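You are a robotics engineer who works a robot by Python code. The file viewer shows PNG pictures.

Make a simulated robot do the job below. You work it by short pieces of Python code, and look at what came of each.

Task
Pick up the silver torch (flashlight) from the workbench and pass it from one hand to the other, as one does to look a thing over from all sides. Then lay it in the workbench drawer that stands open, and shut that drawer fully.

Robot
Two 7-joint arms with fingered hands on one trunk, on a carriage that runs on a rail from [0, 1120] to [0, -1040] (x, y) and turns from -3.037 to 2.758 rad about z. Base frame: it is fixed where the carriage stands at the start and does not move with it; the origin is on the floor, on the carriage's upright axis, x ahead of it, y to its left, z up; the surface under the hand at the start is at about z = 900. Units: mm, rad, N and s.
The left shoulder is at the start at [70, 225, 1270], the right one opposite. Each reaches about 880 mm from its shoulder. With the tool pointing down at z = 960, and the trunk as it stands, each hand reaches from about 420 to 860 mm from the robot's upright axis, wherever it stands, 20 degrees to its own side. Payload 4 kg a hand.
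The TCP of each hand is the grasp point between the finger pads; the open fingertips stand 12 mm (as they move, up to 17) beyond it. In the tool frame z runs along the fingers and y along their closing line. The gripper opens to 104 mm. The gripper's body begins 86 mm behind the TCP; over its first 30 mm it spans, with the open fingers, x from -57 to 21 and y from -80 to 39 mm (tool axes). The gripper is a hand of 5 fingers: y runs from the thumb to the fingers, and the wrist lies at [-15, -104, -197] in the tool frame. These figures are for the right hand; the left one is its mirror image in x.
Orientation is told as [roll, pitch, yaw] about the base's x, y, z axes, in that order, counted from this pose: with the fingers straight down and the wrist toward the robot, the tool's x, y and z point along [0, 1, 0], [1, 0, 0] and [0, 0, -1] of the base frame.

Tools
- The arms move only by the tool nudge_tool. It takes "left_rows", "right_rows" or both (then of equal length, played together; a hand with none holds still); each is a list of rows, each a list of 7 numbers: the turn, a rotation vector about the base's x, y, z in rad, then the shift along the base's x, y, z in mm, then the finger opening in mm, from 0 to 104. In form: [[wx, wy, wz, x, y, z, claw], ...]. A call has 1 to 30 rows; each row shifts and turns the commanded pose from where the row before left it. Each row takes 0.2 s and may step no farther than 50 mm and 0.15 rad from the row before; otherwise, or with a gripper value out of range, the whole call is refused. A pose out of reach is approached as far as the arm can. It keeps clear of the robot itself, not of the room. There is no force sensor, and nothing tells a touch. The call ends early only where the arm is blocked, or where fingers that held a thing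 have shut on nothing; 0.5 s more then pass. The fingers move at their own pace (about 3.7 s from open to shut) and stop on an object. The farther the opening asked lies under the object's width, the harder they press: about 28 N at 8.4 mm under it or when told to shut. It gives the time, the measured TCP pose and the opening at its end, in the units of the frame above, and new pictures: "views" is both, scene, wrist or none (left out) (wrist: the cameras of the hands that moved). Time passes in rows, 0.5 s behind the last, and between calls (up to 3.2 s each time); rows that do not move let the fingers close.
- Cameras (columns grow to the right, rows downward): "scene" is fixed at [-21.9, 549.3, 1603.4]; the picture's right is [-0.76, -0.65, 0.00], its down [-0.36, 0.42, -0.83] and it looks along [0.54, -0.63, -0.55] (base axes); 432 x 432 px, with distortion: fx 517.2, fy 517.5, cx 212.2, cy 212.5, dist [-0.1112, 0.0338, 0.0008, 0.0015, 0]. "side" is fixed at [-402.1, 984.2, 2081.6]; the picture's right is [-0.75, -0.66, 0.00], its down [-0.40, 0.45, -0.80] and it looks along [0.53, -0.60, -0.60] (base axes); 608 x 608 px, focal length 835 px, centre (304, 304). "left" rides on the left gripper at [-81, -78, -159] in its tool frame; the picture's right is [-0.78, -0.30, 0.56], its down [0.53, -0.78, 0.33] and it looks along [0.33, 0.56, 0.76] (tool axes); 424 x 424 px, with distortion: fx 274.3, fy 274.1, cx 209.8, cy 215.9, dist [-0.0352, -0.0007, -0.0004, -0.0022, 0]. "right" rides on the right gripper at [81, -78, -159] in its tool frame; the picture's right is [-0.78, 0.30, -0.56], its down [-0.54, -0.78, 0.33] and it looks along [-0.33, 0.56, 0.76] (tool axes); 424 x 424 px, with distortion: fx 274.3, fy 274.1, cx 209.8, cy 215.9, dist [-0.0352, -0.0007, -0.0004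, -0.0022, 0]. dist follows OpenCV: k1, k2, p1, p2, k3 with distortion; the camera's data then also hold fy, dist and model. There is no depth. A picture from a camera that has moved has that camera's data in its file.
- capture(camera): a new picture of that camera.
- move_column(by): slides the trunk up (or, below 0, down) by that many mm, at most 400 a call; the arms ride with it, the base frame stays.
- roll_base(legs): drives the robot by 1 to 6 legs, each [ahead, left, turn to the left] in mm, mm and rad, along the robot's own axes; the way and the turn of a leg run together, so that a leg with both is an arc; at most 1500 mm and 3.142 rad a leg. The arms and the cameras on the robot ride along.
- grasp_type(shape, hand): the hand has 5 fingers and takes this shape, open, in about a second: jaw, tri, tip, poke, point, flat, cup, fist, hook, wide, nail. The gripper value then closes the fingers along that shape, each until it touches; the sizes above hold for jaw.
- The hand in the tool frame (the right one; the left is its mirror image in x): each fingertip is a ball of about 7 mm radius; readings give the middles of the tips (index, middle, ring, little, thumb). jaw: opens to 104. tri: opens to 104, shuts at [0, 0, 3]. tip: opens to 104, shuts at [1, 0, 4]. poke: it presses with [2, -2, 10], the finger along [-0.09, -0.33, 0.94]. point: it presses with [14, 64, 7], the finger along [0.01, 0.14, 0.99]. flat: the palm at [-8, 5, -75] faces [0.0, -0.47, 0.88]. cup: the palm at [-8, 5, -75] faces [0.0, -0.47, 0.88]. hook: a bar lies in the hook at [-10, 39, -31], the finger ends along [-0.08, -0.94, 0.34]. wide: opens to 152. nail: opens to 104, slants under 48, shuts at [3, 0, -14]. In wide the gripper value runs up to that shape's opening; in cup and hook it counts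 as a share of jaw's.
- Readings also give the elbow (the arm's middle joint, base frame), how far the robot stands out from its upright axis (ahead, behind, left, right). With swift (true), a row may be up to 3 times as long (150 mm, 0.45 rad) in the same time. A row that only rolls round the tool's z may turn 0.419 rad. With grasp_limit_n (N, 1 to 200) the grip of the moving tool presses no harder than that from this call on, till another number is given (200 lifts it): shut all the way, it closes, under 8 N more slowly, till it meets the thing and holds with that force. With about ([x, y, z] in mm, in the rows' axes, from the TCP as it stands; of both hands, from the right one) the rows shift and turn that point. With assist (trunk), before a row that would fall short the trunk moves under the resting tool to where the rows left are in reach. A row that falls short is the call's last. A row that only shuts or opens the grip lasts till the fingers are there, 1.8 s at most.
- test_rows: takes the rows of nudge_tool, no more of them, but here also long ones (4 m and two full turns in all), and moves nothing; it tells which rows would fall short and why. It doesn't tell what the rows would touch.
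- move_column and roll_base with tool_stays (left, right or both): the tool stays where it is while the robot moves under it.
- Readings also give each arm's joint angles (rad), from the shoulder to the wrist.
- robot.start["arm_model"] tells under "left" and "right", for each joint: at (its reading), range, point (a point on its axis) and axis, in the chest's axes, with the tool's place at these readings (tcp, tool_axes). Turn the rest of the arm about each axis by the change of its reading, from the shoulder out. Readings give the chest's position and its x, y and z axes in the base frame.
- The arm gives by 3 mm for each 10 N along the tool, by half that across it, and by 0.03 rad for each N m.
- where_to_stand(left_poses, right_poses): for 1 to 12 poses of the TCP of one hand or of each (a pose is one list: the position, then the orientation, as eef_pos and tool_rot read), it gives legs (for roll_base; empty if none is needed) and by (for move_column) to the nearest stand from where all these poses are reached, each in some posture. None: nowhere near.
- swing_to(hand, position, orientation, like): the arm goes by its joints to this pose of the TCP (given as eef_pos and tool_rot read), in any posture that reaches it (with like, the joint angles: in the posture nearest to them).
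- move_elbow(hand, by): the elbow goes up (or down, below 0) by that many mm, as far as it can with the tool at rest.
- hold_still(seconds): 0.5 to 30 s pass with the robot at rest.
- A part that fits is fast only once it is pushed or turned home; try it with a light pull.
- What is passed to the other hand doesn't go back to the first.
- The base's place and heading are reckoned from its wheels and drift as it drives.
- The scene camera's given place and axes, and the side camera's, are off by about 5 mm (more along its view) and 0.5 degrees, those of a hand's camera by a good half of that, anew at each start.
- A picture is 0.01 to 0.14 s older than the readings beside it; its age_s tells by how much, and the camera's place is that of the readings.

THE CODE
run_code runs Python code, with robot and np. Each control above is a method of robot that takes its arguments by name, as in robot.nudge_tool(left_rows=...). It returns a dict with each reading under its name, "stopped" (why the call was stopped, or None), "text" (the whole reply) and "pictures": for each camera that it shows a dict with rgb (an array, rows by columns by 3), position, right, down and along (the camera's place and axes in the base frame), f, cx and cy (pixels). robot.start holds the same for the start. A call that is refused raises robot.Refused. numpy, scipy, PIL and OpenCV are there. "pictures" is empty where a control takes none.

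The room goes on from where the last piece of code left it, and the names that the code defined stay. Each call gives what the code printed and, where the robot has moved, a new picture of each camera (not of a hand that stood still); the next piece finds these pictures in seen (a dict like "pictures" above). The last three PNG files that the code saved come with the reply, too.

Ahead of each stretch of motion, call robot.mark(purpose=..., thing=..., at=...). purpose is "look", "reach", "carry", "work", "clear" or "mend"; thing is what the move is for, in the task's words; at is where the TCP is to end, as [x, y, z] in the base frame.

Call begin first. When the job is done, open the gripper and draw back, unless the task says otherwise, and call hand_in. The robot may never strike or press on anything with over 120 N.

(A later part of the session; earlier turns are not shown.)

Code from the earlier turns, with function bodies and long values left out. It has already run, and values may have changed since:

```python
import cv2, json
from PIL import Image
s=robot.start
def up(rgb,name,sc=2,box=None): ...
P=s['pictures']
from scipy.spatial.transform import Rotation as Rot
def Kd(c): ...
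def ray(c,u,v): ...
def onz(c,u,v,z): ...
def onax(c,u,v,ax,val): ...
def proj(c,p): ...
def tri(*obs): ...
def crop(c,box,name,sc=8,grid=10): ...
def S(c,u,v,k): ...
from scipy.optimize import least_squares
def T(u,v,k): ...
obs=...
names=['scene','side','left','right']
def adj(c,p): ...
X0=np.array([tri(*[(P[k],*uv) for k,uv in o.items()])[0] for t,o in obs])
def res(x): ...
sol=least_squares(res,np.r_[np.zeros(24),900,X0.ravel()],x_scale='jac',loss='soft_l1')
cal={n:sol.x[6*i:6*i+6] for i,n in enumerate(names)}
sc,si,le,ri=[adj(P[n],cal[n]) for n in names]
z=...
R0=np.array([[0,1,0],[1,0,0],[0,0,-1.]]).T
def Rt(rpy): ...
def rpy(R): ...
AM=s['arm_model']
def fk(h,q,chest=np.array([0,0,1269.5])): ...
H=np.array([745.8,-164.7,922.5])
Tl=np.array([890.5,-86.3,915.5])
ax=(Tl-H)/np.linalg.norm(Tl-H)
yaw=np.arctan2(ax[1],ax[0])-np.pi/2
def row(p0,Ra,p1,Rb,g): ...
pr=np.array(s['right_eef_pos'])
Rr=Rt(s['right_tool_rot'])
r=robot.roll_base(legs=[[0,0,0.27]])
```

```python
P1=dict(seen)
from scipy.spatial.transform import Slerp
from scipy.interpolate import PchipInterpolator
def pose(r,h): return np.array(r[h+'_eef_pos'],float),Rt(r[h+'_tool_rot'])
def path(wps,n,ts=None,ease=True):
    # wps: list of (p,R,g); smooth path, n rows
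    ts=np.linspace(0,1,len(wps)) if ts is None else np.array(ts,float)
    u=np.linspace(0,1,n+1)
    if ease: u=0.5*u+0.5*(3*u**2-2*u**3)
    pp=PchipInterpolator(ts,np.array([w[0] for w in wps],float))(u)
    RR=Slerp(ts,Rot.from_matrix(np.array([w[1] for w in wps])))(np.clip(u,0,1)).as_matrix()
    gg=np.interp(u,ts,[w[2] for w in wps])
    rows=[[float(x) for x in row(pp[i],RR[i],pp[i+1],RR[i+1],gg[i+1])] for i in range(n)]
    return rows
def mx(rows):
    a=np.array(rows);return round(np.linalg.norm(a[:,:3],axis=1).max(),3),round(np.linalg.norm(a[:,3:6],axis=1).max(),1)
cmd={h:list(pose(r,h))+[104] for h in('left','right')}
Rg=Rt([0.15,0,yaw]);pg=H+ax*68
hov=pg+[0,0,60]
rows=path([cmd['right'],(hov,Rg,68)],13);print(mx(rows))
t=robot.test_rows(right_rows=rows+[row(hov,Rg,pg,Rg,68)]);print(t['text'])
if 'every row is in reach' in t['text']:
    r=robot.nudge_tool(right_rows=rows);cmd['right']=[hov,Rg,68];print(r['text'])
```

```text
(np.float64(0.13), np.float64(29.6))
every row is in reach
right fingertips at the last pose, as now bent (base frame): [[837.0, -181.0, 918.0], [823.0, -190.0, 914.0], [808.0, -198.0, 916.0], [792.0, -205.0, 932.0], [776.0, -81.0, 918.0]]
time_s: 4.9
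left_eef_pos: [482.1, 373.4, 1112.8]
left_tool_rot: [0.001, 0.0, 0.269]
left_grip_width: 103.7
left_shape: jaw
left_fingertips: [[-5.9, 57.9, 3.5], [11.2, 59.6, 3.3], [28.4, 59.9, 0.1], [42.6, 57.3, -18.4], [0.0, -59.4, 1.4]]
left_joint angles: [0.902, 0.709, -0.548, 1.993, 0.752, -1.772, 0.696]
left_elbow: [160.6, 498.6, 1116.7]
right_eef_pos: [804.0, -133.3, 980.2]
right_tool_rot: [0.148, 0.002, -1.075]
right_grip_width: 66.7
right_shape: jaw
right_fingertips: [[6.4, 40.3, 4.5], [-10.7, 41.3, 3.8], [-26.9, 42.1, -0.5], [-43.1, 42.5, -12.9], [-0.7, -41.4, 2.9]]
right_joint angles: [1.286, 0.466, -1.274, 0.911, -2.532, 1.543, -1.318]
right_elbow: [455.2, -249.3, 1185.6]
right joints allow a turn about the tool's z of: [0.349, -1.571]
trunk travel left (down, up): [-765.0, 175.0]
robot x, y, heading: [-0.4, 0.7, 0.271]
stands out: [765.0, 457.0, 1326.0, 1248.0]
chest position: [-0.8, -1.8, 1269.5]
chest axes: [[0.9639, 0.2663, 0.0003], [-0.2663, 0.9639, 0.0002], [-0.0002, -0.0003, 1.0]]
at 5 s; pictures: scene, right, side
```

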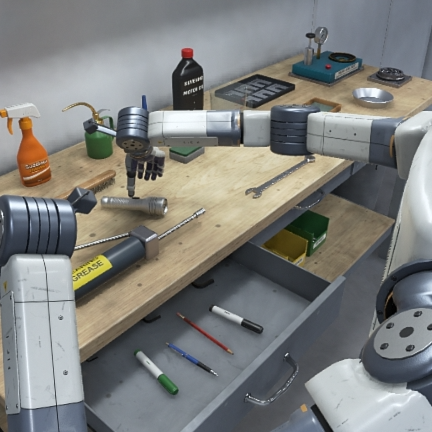

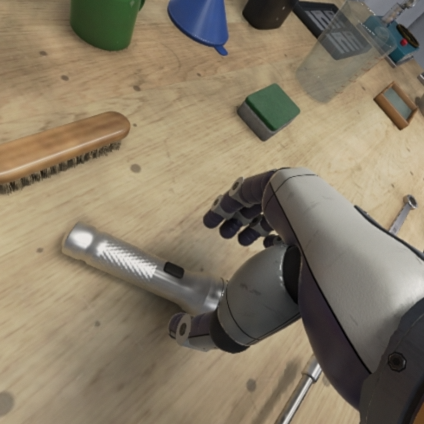

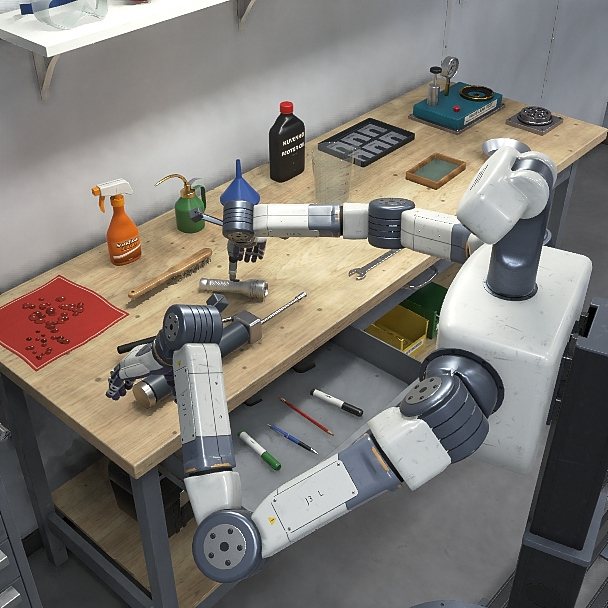

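```python
P2=dict(seen)
prof=[(0,21),(20,21),(40,21),(55,14.5),(75,14.5),(100,14.5),(125,14.5),(150,14.5),(165,14.5)]
def rings(H,ax,prof=prof):
    a=np.cross(ax,[0,0,1]);a/=np.linalg.norm(a);b=np.cross(a,ax);th=np.linspace(0,2*np.pi,33)
    return [H+ax*s_+r_*(np.outer(np.cos(th),a)+np.outer(np.sin(th),b)) for s_,r_ in prof]
def overlay(c,box,name,sc_,lines=(),pts=(),grid=10):
    crop(c,box,name,sc_,grid);im=np.array(Image.open(name))
    f=lambda p:((proj(c,p)-box[:2]+.5)*sc_).astype(np.int32)
    for L in lines: cv2.polylines(im,[f(L)],False,(0,255,0),1)
    for p in pts: cv2.circle(im,tuple(int(v) for v in f(p)[0]),4,(255,255,0),1)
    Image.fromarray(im).save(name)
def tips(r,h):
    p,R=pose(r,h);return p+np.array(r[h+'_fingertips'])@R.T
overlay(P2['right'],(50,190,270,360),'a.png',5,rings(H,ax),tips(r,'right'))
overlay(adj(P2['scene'],cal['scene']),(90,140,190,230),'b.png',9,rings(H,ax),tips(r,'right'))
overlay(P1['right'],(150,170,240,275),'c.png',8,rings(H,ax))
```

```text
at 5 s; pictures: a.png, b.png, c.png
```

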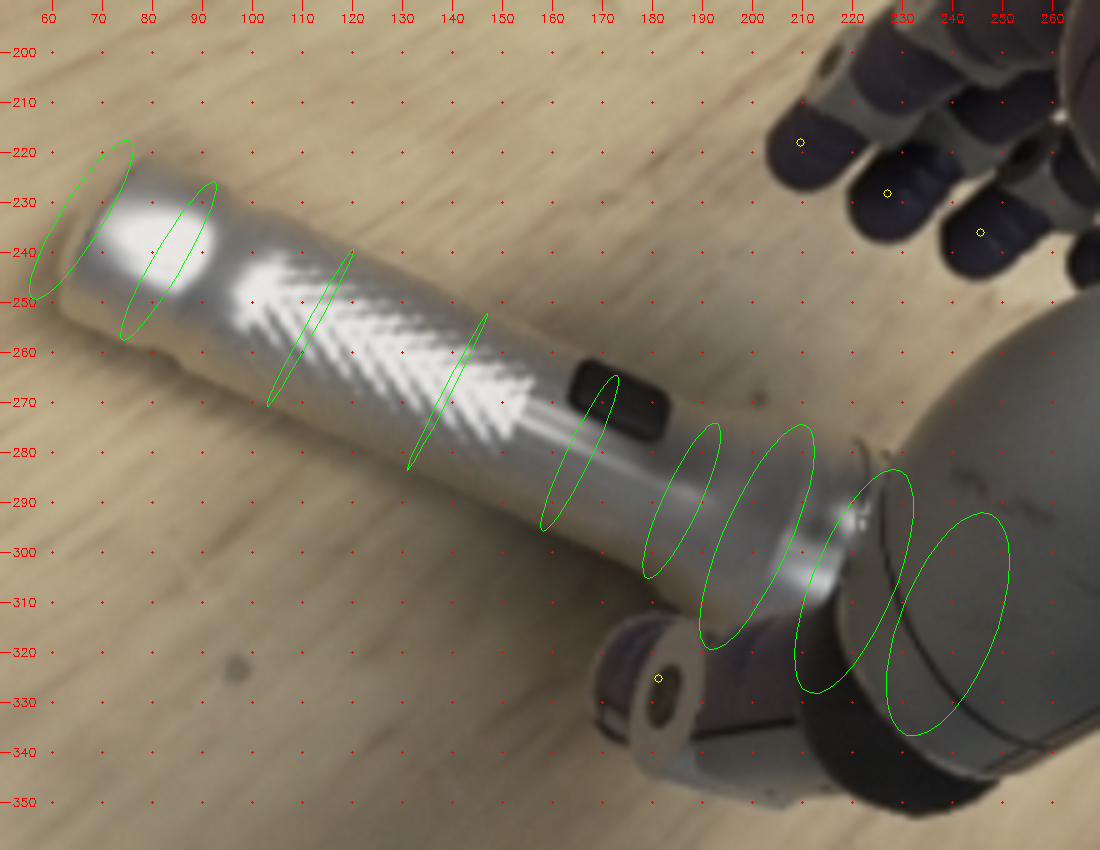

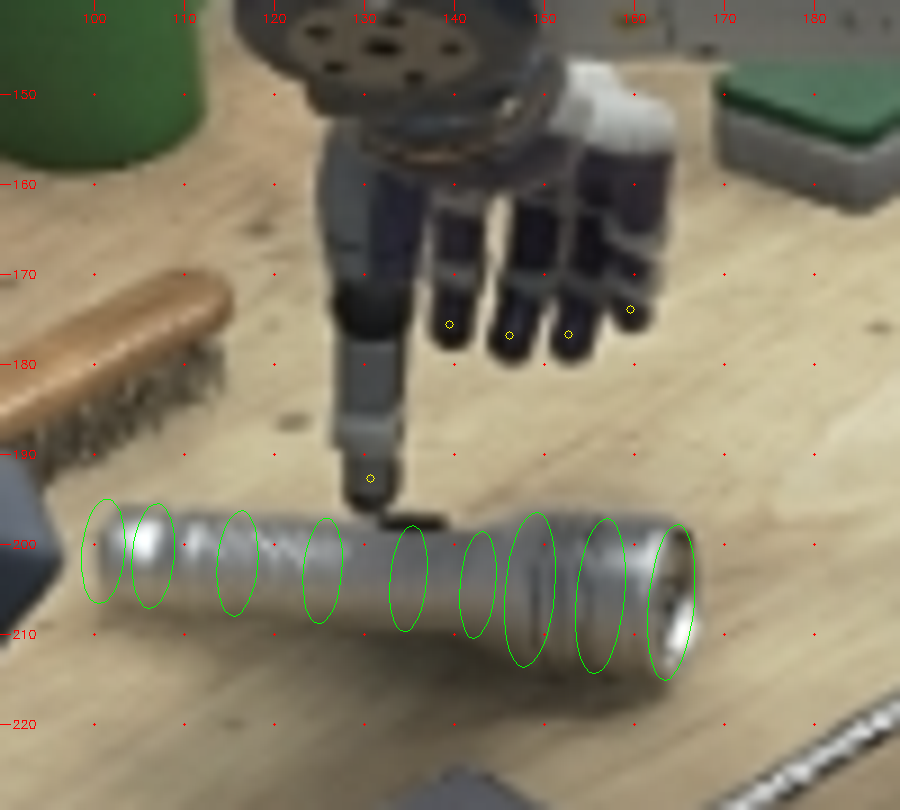

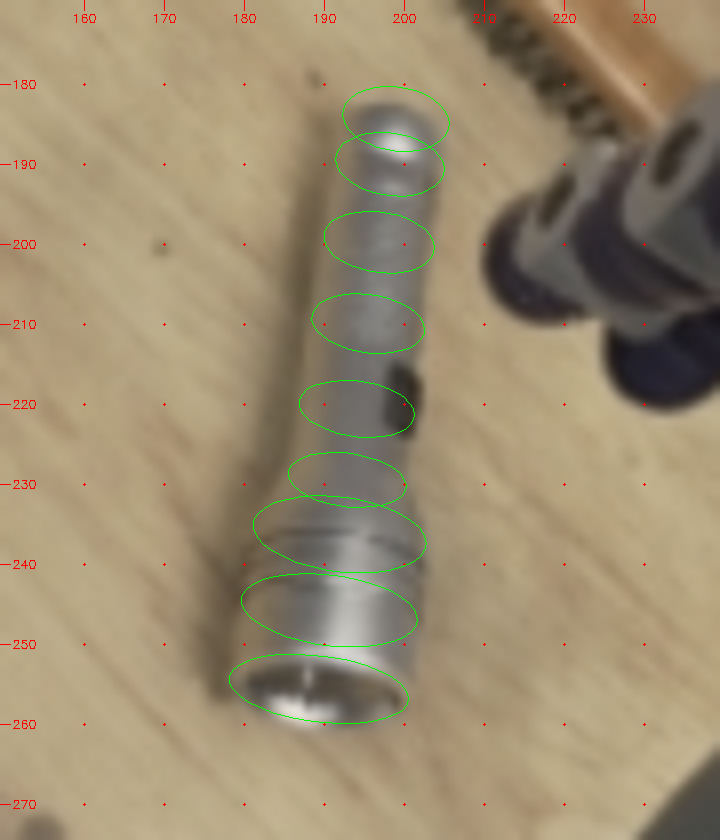

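```python
prof=[(0,21.5),(17,21.5),(34,21.5),(53,15),(75,15),(100,15),(125,15),(145,15),(160,15)]
def brief(r,hs=('left','right')):
    print('t',r['time_s'],'stopped',r['stopped'])
    for h in hs: print(h,r[h+'_eef_pos'],r[h+'_tool_rot'],r[h+'_grip_width'],'\n  ',r[h+'_fingertips'],'\n  ',r[h+'_joint angles'],r[h+'_elbow'])
pg=H+ax*66+[1,0.5,0];pg[2]=920
rows=path([cmd['right'],(pg,Rg,58)],5)
r=robot.nudge_tool(right_rows=rows+[[0]*6+[0]]+[[0]*6+[0]]);cmd['right']=[pg,Rg,0];print(r['text'])
```

```text
time_s: 9.6
left_eef_pos: [482.6, 373.7, 1112.3]
left_tool_rot: [0.001, 0.0, 0.269]
left_grip_width: 103.7
left_shape: jaw
left_fingertips: [[-5.9, 57.9, 3.5], [11.2, 59.6, 3.3], [28.4, 59.9, 0.1], [42.6, 57.3, -18.4], [0.0, -59.4, 1.4]]
left_joint angles: [0.902, 0.709, -0.548, 1.993, 0.752, -1.772, 0.696]
left_elbow: [160.6, 498.6, 1116.7]
right_eef_pos: [803.6, -133.7, 920.2]
right_tool_rot: [0.147, 0.001, -1.074]
right_grip_width: 16.6
right_shape: jaw
right_fingertips: [[7.2, 14.1, 3.5], [-10.5, 11.4, 4.1], [-26.5, 18.1, -0.4], [-43.0, 16.9, -12.1], [2.6, -22.8, 2.8]]
right_joint angles: [1.218, 0.419, -1.304, 0.806, -2.552, 1.426, -1.286]
right_elbow: [450.9, -232.1, 1162.8]
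right joints allow a turn about the tool's z of: [0.349, -1.396]
trunk travel left (down, up): [-765.0, 175.0]
robot x, y, heading: [-0.4, 0.7, 0.271]
stands out: [764.0, 457.0, 1325.0, 1248.0]
chest position: [-1.6, 1.3, 1269.2]
chest axes: [[0.9639, 0.2663, -0.0003], [-0.2663, 0.9639, 0.0001], [0.0003, 0.0, 1.0]]
at 10 s; pictures: scene, right, side
```

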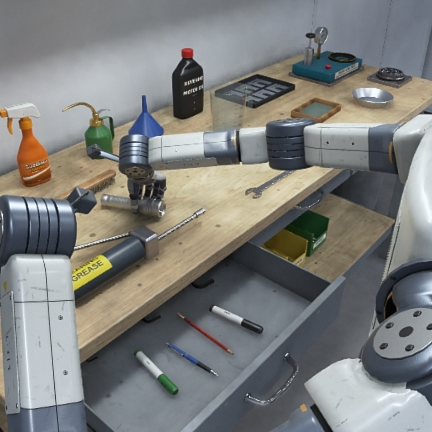

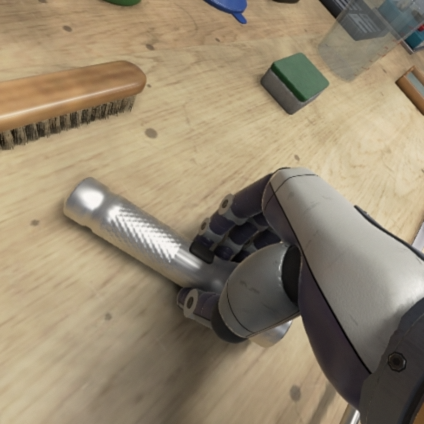

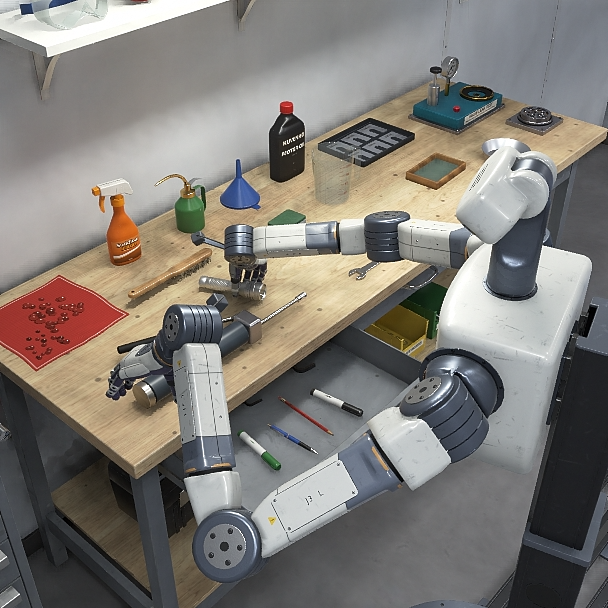

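```python
P3=dict(seen)
overlay(P3['right'],(50,165,310,360),'a.png',4.5,rings(H,ax,prof),tips(r,'right'))
overlay(adj(P3['scene'],cal['scene']),(90,160,190,230),'b.png',10,rings(H,ax,prof),tips(r,'right'))
overlay(adj(P3['side'],cal['side']),(185,245,285,315),'c.png',10,rings(H,ax,prof),tips(r,'right'))
```

```text
at 10 s; pictures: a.png, b.png, c.png
```

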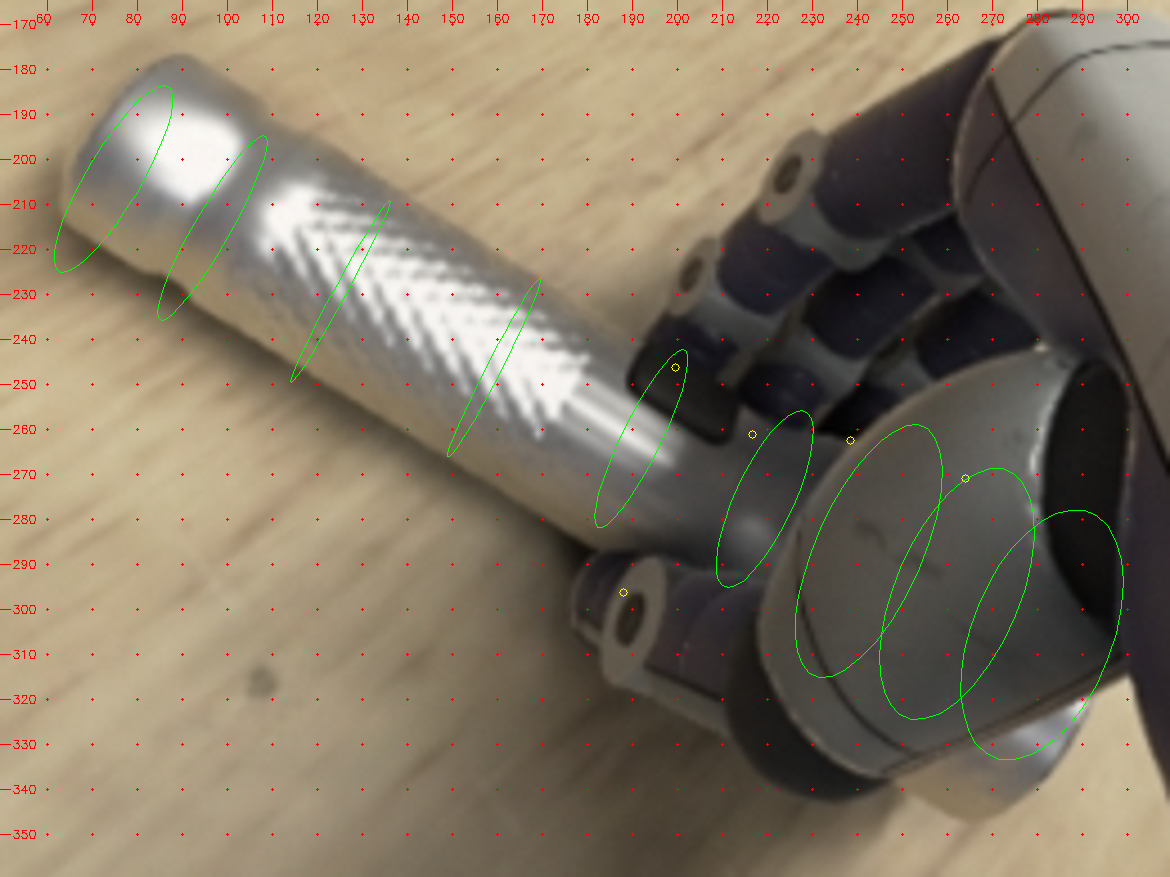

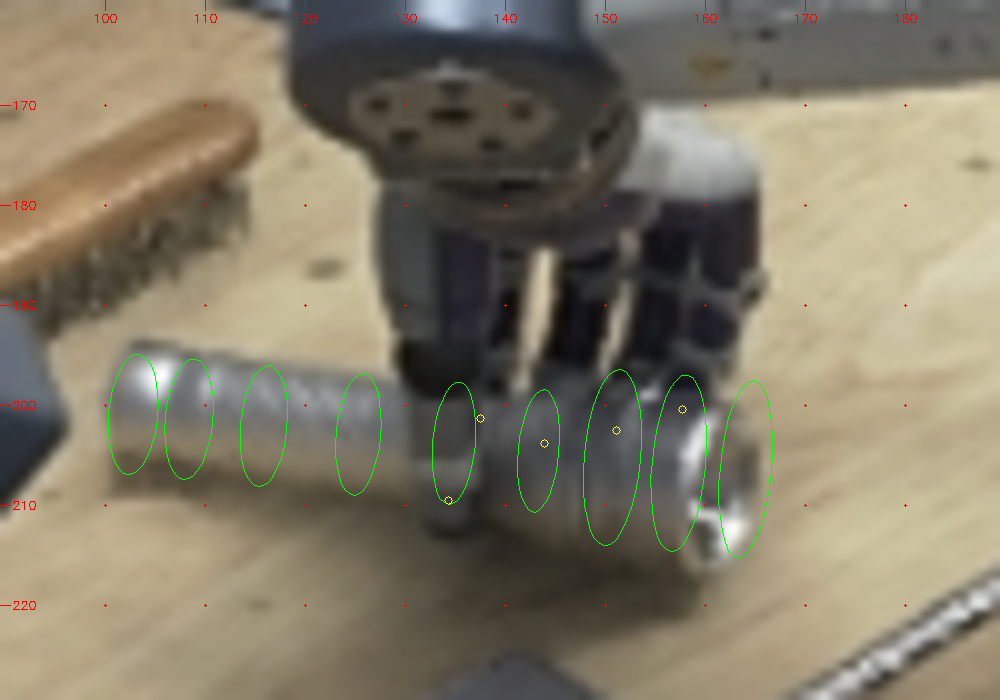

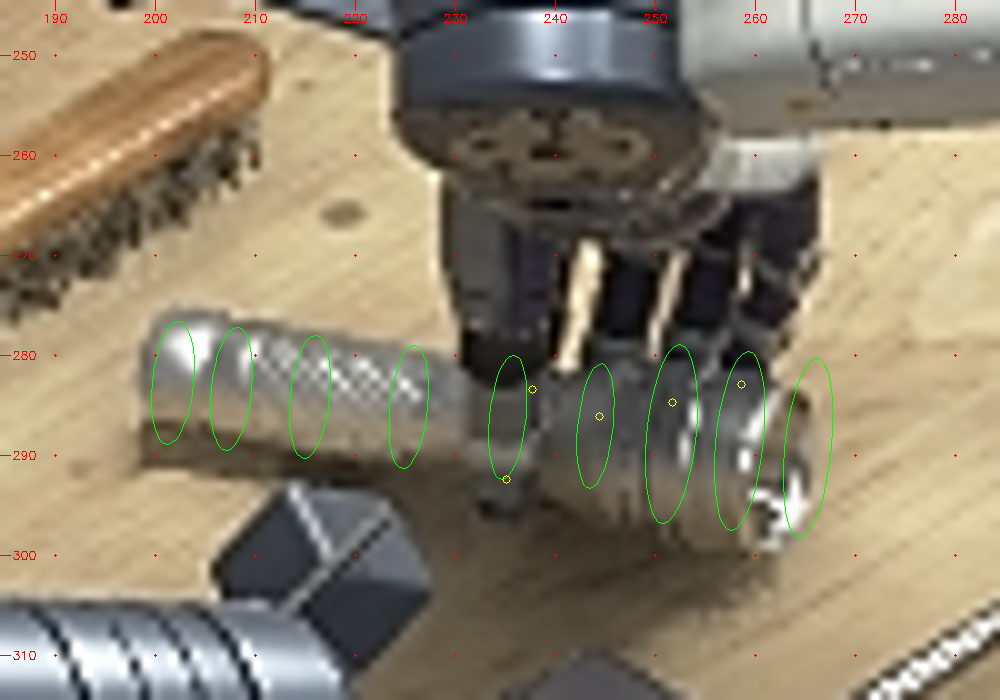

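```python
robot.mark(purpose='carry',thing='silver torch',at=[650,-20,1050])
pl=pg+[-8,0,55]
rows=path([cmd['right'],(pl,Rg,0)],5)
r=robot.nudge_tool(right_rows=rows);cmd['right']=[pl,Rg,0];brief(r,['right'])
```

```text
t 11.9 stopped None
right [794.7, -132.6, 975.2] [0.147, 0.001, -1.074] 16.4 
   [[7.2, 14.1, 3.5], [-10.5, 11.4, 4.1], [-26.5, 18.1, -0.4], [-42.3, 16.9, -12.2], [0.5, -22.5, 3.0]] 
   [1.279, 0.492, -1.295, 0.969, -2.519, 1.555, -1.286] [453.2, -257.7, 1183.4]
at 12 s; pictures: scene, right, side
```

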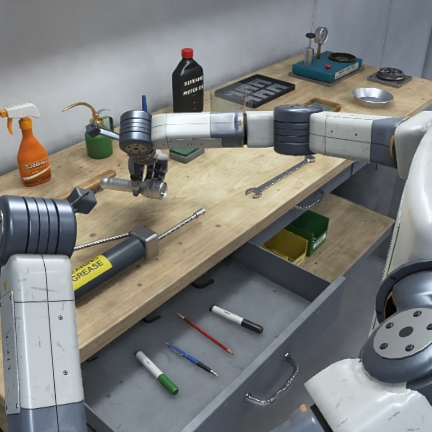

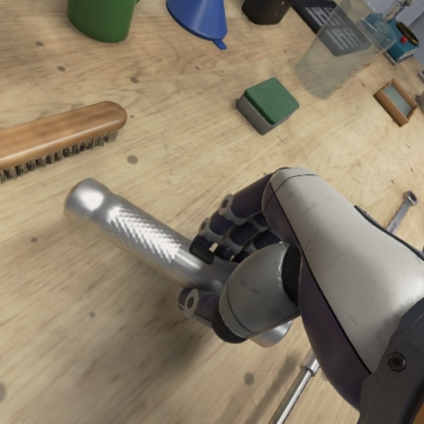

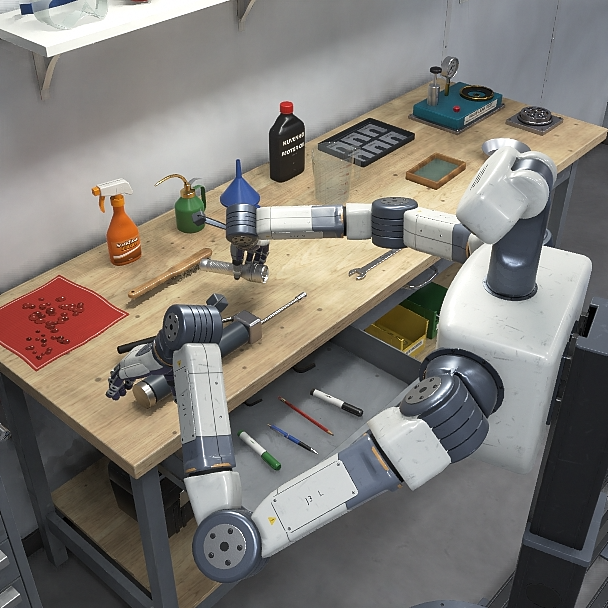

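```python
P4=dict(seen);r4=r
crop(P4['right'],(50,165,310,360),'a.png',4.5)
crop(P4['scene'],(90,150,190,220),'b.png',10)
crop(P4['side'],(185,235,285,305),'c.png',10)
```

```text
at 12 s; pictures: a.png, b.png, c.png
```

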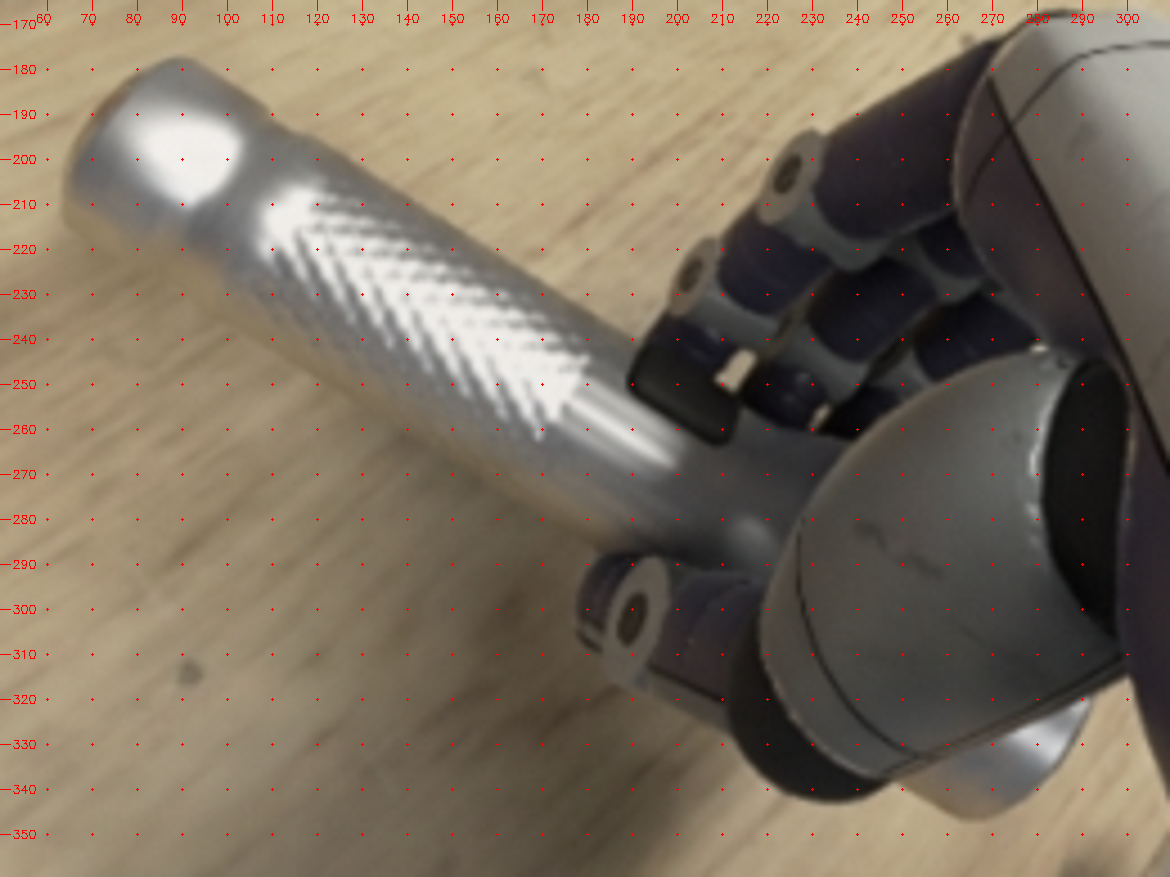

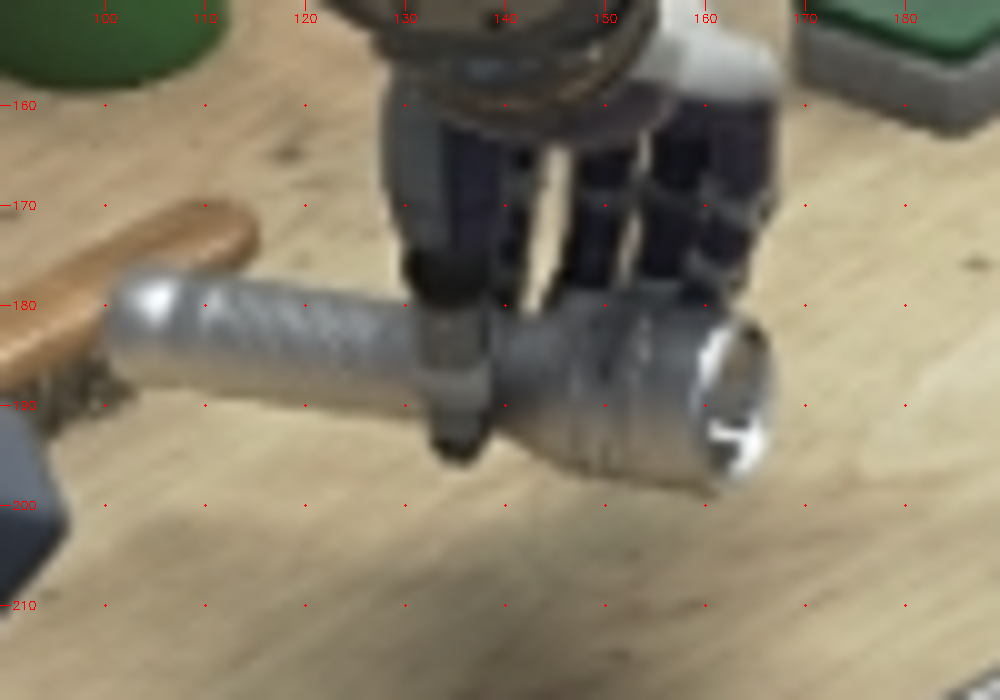

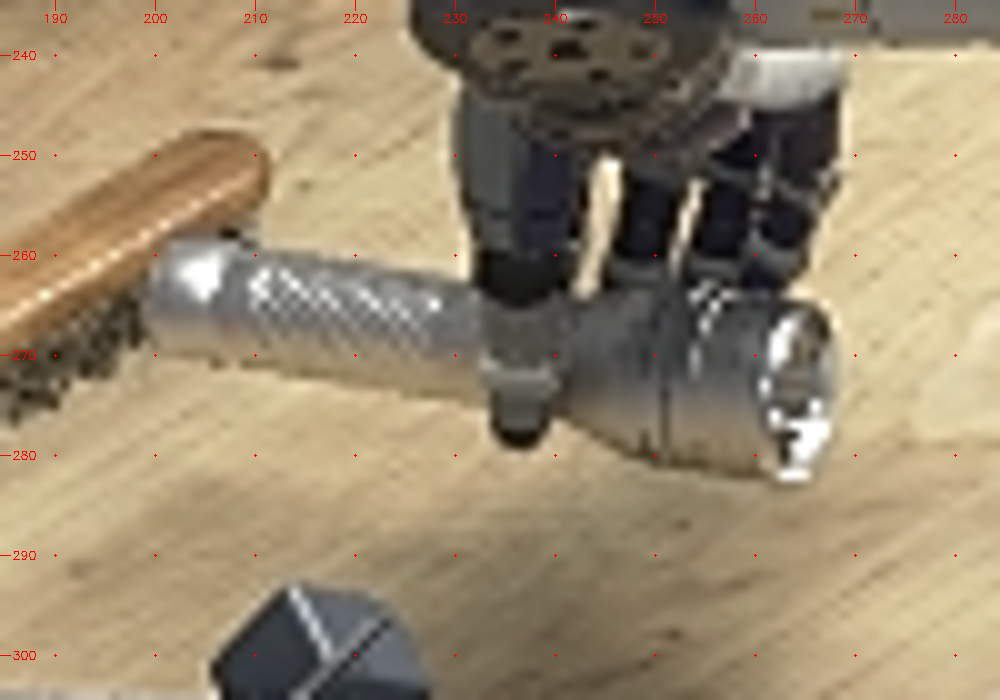

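```python
c_r=P4['right'];c_s=adj(P4['scene'],cal['scene']);c_i=adj(P4['side'],cal['side'])
def dline(c,uv,H_,a):
    o,d=ray(c,*uv);n=np.cross(d,a);return abs((H_-o)@n)/np.linalg.norm(n)
def res2(x):
    H_=x[:3];T_=x[3:6];L=np.linalg.norm(T_-H_);a=(T_-H_)/L;rb=x[6];rh=x[7]
    e=[(L-159)/2,(rb-15)/1,(rh-22)/1]
    for c,uv,w in((c_r,(77,197),1.5),(c_s,(102,181),.7),(c_i,(200.5,264),1)): e+=list((proj(c,T_)[0]-uv)/w)
    for c,uv,w in((c_s,(163,189.3),.7),(c_i,(264.3,274),1)): e+=list((proj(c,H_)[0]-uv)/w)
    for uv in((130,203),(160,222),(185,237.5),(110,242),(150,267),(178,285)): e.append((dline(c_r,uv,H_,a)-rb)/.7)
    for uv in((266,346.5),(280,341),(290,326)):
        o,d=ray(c_r,*uv);p=o+d*((H_-o)@a)/(d@a);e.append((np.linalg.norm(p-H_)-rh)/1)
    return e
so=least_squares(res2,np.r_[H+[-8,0,55],Tl+[-8,0,55],15,22]);print(so.x,so.cost)
pR,RR=pose(r4,'right')
Ht=RR.T@(so.x[:3]-pR);Tt=RR.T@(so.x[3:6]-pR);at=(Tt-Ht)/np.linalg.norm(Tt-Ht);print(Ht,Tt,at,np.linalg.norm(Tt-Ht))
for tp in np.array(r4['right_fingertips']):
    d=tp-Ht;print(d@at,d-(d@at)*at,np.linalg.norm(d-(d@at)*at))
overlay(c_r,(50,165,310,360),'a.png',4.5,rings(so.x[:3],RR@at,prof),tips(r,'right'))
# drawer contents
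s1=adj(P1['scene'],cal['scene']);i1=adj(P1['side'],cal['side'])
crop(s1,(70,225,360,432),'b.png',4,20)
crop(i1,(170,310,440,570),'c.png',4,20)
```

```text
[ 735.018 -151.45   978.342  880.155  -88.86   973.643   14.239   21.547] 5.5778262259759055
[-60.33  -11.877 -12.098] [94.709  2.278 15.595] [0.98  0.09  0.175] 158.127932538059
71.26795654166945 [-2.346 19.597  3.116] 19.981757842480544
53.77707060196316 [-2.897 18.463  6.78 ] 19.88052556565198
37.90124179912936 [-3.331 26.584  5.06 ] 27.265578743960013
20.235903383848157 [-1.811 26.965 -3.646] 27.27098314402981
61.335072752488266 [  0.693 -16.114   4.356] 16.706291896644174
at 12 s; pictures: a.png, b.png, c.png
```

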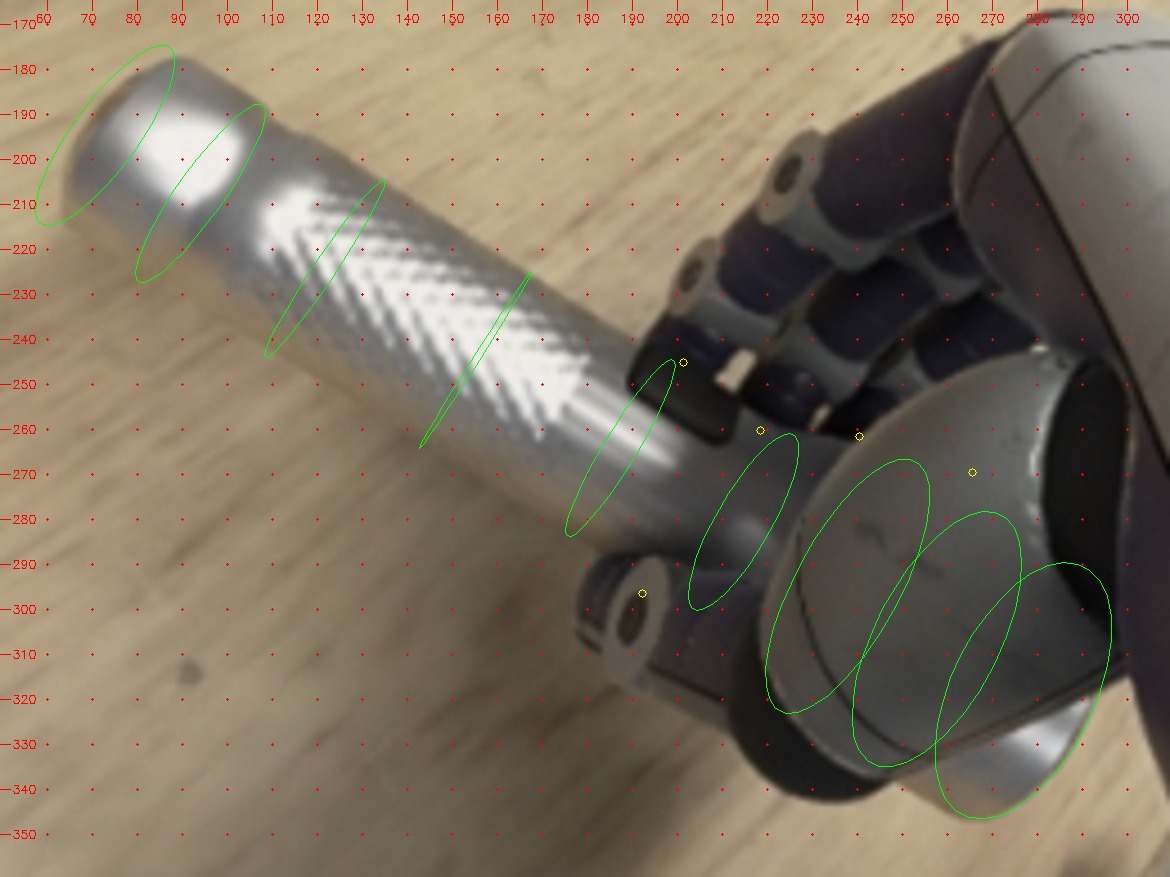

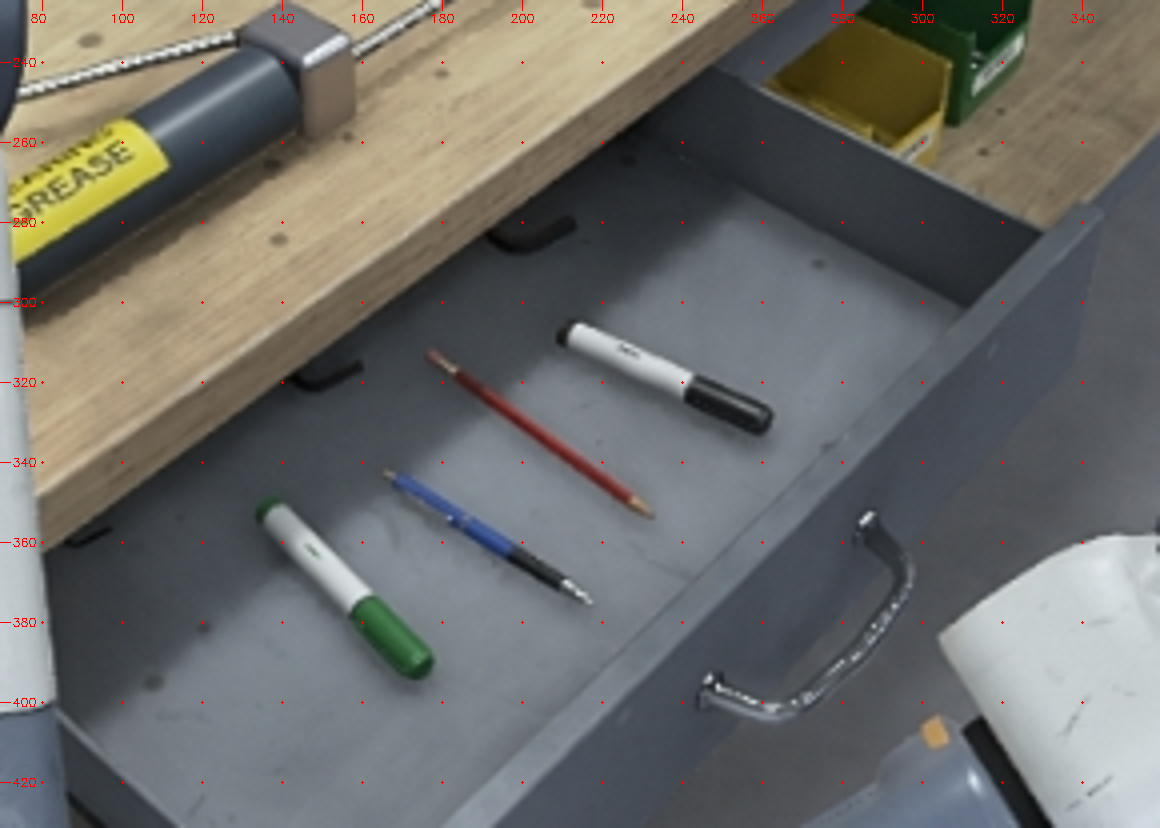

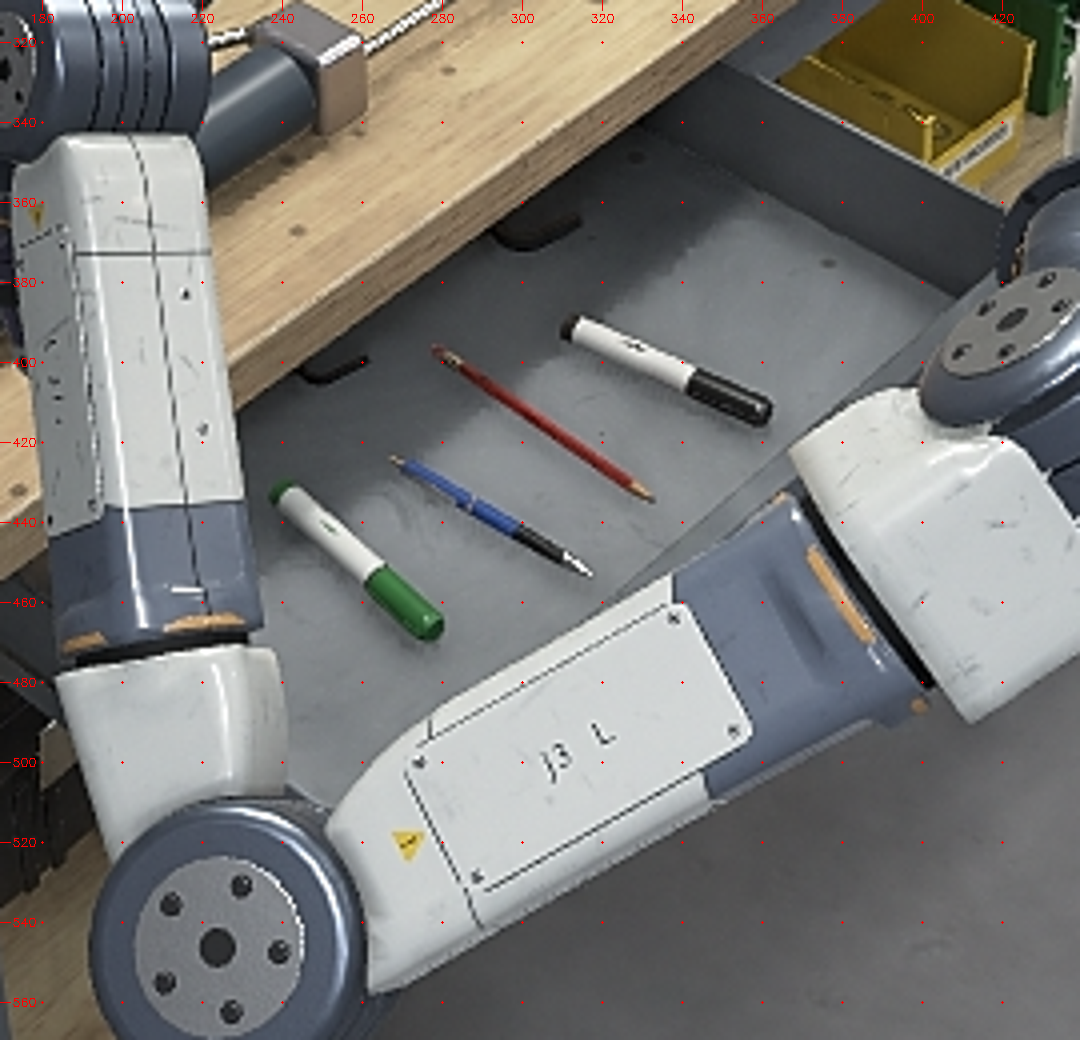

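```python
r1=P1['right']
print('marker tip',tri((s1,210,307.5),(i1,311,391.5),(r1,65,329)),tri((s1,261,329.5),(i1,361.5,412.5),(r1,9,405)))
zf=748
for n,uv,dz in(('black',(210,307.5),9),('black',(261,329.5),9),('green',(135,351),9),('green',(175.5,391),9),('hex',(90,360),2),('hex',(200,286),4)): print(n,onz(s1,*uv,zf+dz))
print('front top',[onz(s1,*uv,845) for uv in((345,278),(340,275),(190,430),(181,430))])
print('handle',[onax(s1,*uv,0,321) for uv in((286,356),(246,398))],onax(i1,266,557,0,321))
def frameT(a,zref):  # columns: axis, side, down
    z=zref-(zref@a)*a;z/=np.linalg.norm(z);return np.array([a,np.cross(z,a),z]).T
FtR=frameT(at,np.array([0,0,1.]))
def plan_hand(C,psi,pitR,pitL,sL=113,tiltL=0.17):
    Rz=Rot.from_euler('z',psi).as_matrix();Ry=lambda a:Rot.from_euler('y',a).as_matrix()
    u=Rz@[0,1,0]
    RR_=Rz@Ry(pitR)@R0@FtR.T
    Hh=C-u*88;pR_=Hh-RR_@Ht
    RL_=Rt([-tiltL,pitL,psi]);pL_=Hh+u*sL
    return pR_,RR_,pL_,RL_,Hh,u
pRh,RRh,pLh,RLh,Hh,uh=plan_hand(np.array([650,10,1060.]),0.2,-0.80,-0.08)
print(pRh,rpy(RRh),pLh,rpy(RLh))
def model(h,p,R):
    m=1 if h=='right' else -1
    L=[((81,-78,-159),27,'cam'),((50,-78,-159),15,'stalk'),((-15,-104,-197),60,'wrist'),((-15,-65,-145),48,'flange'),((-15,-25,-120),42,'palm1'),((-15,10,-95),40,'palm2'),((-15,30,-75),38,'knuck'),((5,-35,-80),22,'thenar'),((2,-38,-40),13,'thumb'),((8,45,-35),11,'index')]
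    return [(p+R@(np.array(c)*[m,1,1]),rr,n) for c,rr,n in L]
def clear(pR,RR,pL,RL):
    return sorted([(round(float(np.linalg.norm(a-b)-ra-rb)),na,nb) for a,ra,na in model('right',pR,RR) for b,rb,nb in model('left',pL,RL)])[:5]
print(clear(pRh,RRh,pLh,RLh))
pLpre=pLh-RLh[:,2]*60+uh*30
print(clear(pRh,RRh,pLpre,RLh))
n=15
mid=0.5*(pl+pRh)+[0,0,15];Rm=Slerp([0,1],Rot.from_matrix([Rg,RRh]))(.5).as_matrix()
rowsR=path([cmd['right'],(mid,Rm,0),(pRh,RRh,0)],n);rowsL=path([cmd['left'],(pLpre,RLh,62)],n);print(mx(rowsR),mx(rowsL))
print(robot.test_rows(right_rows=rowsR+[[0]*7],left_rows=rowsL+[row(pLpre,RLh,pLh,RLh,56)])['text'])
def roll(st,rows):
    p,R=np.array(st[0]),st[1];o=[]
    for w in rows: p=p+w[3:6];R=Rot.from_rotvec(w[:3]).as_matrix()@R;o.append((p,R))
    return o
print([clear(*a,*b)[0] for a,b in zip(roll(cmd['right'],rowsR),roll(cmd['left'],rowsL))])
```

```text
marker tip (array([ 546.479, -106.062,  756.413]), [1.0, 1.6, 1.7]) (array([ 414.416, -125.646,  759.471]), [0.9, 1.0, 0.5])
black [ 547.223 -106.281  757.   ]
black [ 416.643 -128.371  757.   ]
green [580.165  97.852 757.   ]
green [444.758 114.212 757.   ]
hex [637.505 174.482 750.   ]
hex [ 618.126 -150.293  752.   ]
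front top [array([ 320.775, -306.447,  845.   ]), array([ 334.52 , -308.173,  845.   ]), array([324.165, 199.762, 845.   ]), array([335.235, 209.549, 845.   ])]
handle [array([321.   , -82.39 , 782.283]), array([321.   ,  49.979, 779.917])] [321.    283.674 729.542]
[ 660.273  -14.106 1063.714] [ 0.082 -0.812  0.33 ] [ 645.033   34.502 1060.   ] [-0.17 -0.08  0.2 ]
[(26, 'index', 'knuck'), (26, 'knuck', 'thenar'), (28, 'palm2', 'thenar'), (31, 'index', 'palm2'), (33, 'knuck', 'palm2')]
[(73, 'index', 'index'), (73, 'knuck', 'thumb'), (75, 'palm2', 'thumb'), (80, 'knuck', 'thenar'), (81, 'palm2', 'thenar')]
(np.float64(0.13), np.float64(16.8)) (np.float64(0.017), np.float64(28.0))
right hand would fall short: row 10, 11, 12, 13, 14, 15, 16 (row 10: joint 3, 5 at its end (1 is at the shoulder); short by 6.0 mm and 0.052 rad; another posture of the arm reaches the last pose; with assist the robot looks for a place from which the rows are in reach)
left fingertips at the last pose, as now bent (base frame): [[704.0, 40.0, 1062.0], [702.0, 56.0, 1058.0], [700.0, 74.0, 1059.0], [692.0, 90.0, 1075.0], [589.0, 23.0, 1053.0]]
right fingertips at the last pose, as now bent (base frame): [[668.0, -4.0, 1072.0], [674.0, -21.0, 1069.0], [681.0, -36.0, 1075.0], [678.0, -54.0, 1082.0], [646.0, -18.0, 1045.0]]
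[(341, 'wrist', 'cam'), (312, 'wrist', 'cam'), (281, 'wrist', 'cam'), (247, 'wrist', 'cam'), (215, 'wrist', 'cam'), (186, 'wrist', 'cam'), (162, 'wrist', 'cam'), (137, 'cam', 'cam'), (110, 'cam', 'cam'), (95, 'cam', 'cam'), (87, 'cam', 'thumb'), (84, 'cam', 'thumb'), (89, 'cam', 'thumb'), (89, 'index', 'index'), (73, 'index', 'index')]
at 12 s; pictures: scene, side
```

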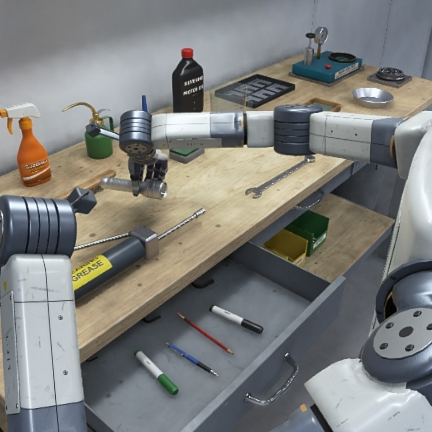

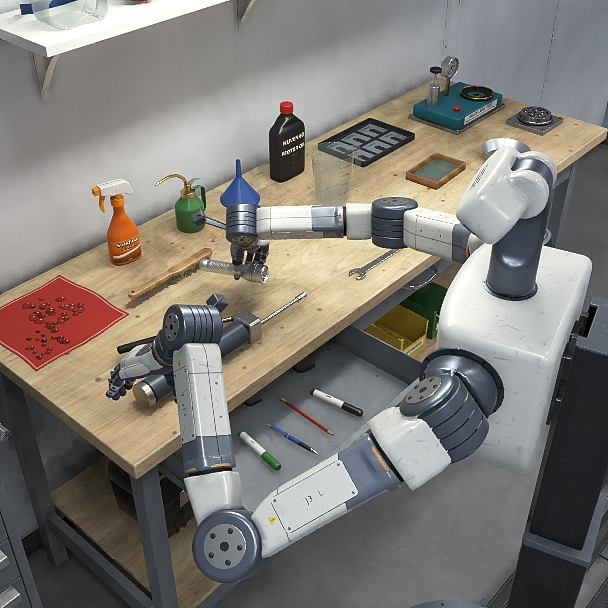

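```python
def try_hand(C,psi,pitR,pitL,n=15,verbose=True):
    pRh,RRh,pLh,RLh,Hh,uh=plan_hand(np.array(C,float),psi,pitR,pitL)
    pLpre=pLh-RLh[:,2]*60+uh*30
    mid=0.5*(pl+pRh)+[0,0,15];Rm=Slerp([0,1],Rot.from_matrix([Rg,RRh]))(.5).as_matrix()
    rowsR=path([cmd['right'],(mid,Rm,0),(pRh,RRh,0)],n);rowsL=path([cmd['left'],(pLpre,RLh,62)],n)
    print(C,psi,pitR,pitL,mx(rowsR),mx(rowsL))
    print('  ',[l for l in robot.test_rows(right_rows=rowsR+[[0]*7],left_rows=rowsL+[row(pLpre,RLh,pLh,RLh,56)])['text'].split('\n') if 'fingertips' not in l])
    print('  ',clear(pRh,RRh,pLh,RLh),min([clear(*a,*b)[0] for a,b in zip(roll(cmd['right'],rowsR),roll(cmd['left'],rowsL))]))
    return pRh,RRh,pLh,RLh,Hh,uh,pLpre,rowsR,rowsL
for a in (([650,10,1060],0.1,0.0,-0.72),([650,10,1060],0.0,0.1,-0.62),([650,10,1060],0.1,-0.1,-0.82),([620,10,1060],0.1,-0.45,0.27),([650,10,1100],0.1,-0.55,0.17)):
    try_hand(*a)
```

```text
[650, 10, 1060] 0.1 0.0 -0.72 (np.float64(0.105), np.float64(16.7)) (np.float64(0.064), np.float64(27.2))
   ['every row is in reach']
   [(31, 'knuck', 'index'), (31, 'thenar', 'knuck'), (35, 'palm2', 'index'), (35, 'thenar', 'palm2'), (37, 'cam', 'palm2')] (25, 'cam', 'palm2')
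[650, 10, 1060] 0.0 0.1 -0.62 (np.float64(0.097), np.float64(16.7)) (np.float64(0.06), np.float64(27.2))
   ['every row is in reach']
   [(31, 'knuck', 'index'), (31, 'thenar', 'knuck'), (35, 'palm2', 'index'), (35, 'thenar', 'palm2'), (37, 'cam', 'palm2')] (25, 'cam', 'palm2')
[650, 10, 1060] 0.1 -0.1 -0.82 (np.float64(0.106), np.float64(16.7)) (np.float64(0.072), np.float64(27.1))
   ['every row is in reach']
   [(31, 'knuck', 'index'), (31, 'thenar', 'knuck'), (35, 'palm2', 'index'), (35, 'thenar', 'palm2'), (37, 'cam', 'palm2')] (25, 'cam', 'palm2')
[620, 10, 1060] 0.1 -0.45 0.27 (np.float64(0.112), np.float64(18.5)) (np.float64(0.029), np.float64(27.6))
   ['right hand would fall short: row 15 (row 15: joint 5 at its end (1 is at the shoulder); short by 4.0 mm and 0.017 rad; another posture of the arm reaches the last pose; with assist the robot looks for a place from which the rows are in reach)']
   [(26, 'index', 'knuck'), (26, 'knuck', 'thenar'), (28, 'palm2', 'thenar'), (31, 'index', 'palm2'), (33, 'knuck', 'palm2')] (73, 'index', 'index')
[650, 10, 1100] 0.1 -0.55 0.17 (np.float64(0.114), np.float64(18.6)) (np.float64(0.024), np.float64(28.9))
   ['right hand would fall short: row 14, 15, 16 (row 14: joint 5 at its end (1 is at the shoulder); short by 4.0 mm and 0.035 rad; another posture of the arm reaches the last pose; with assist the robot looks for a place from which the rows are in reach)']
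   [(26, 'index', 'knuck'), (26, 'knuck', 'thenar'), (28, 'palm2', 'thenar'), (31, 'index', 'palm2'), (33, 'knuck', 'palm2')] (73, 'index', 'index')
at 12 s; pictures: scene, side
```

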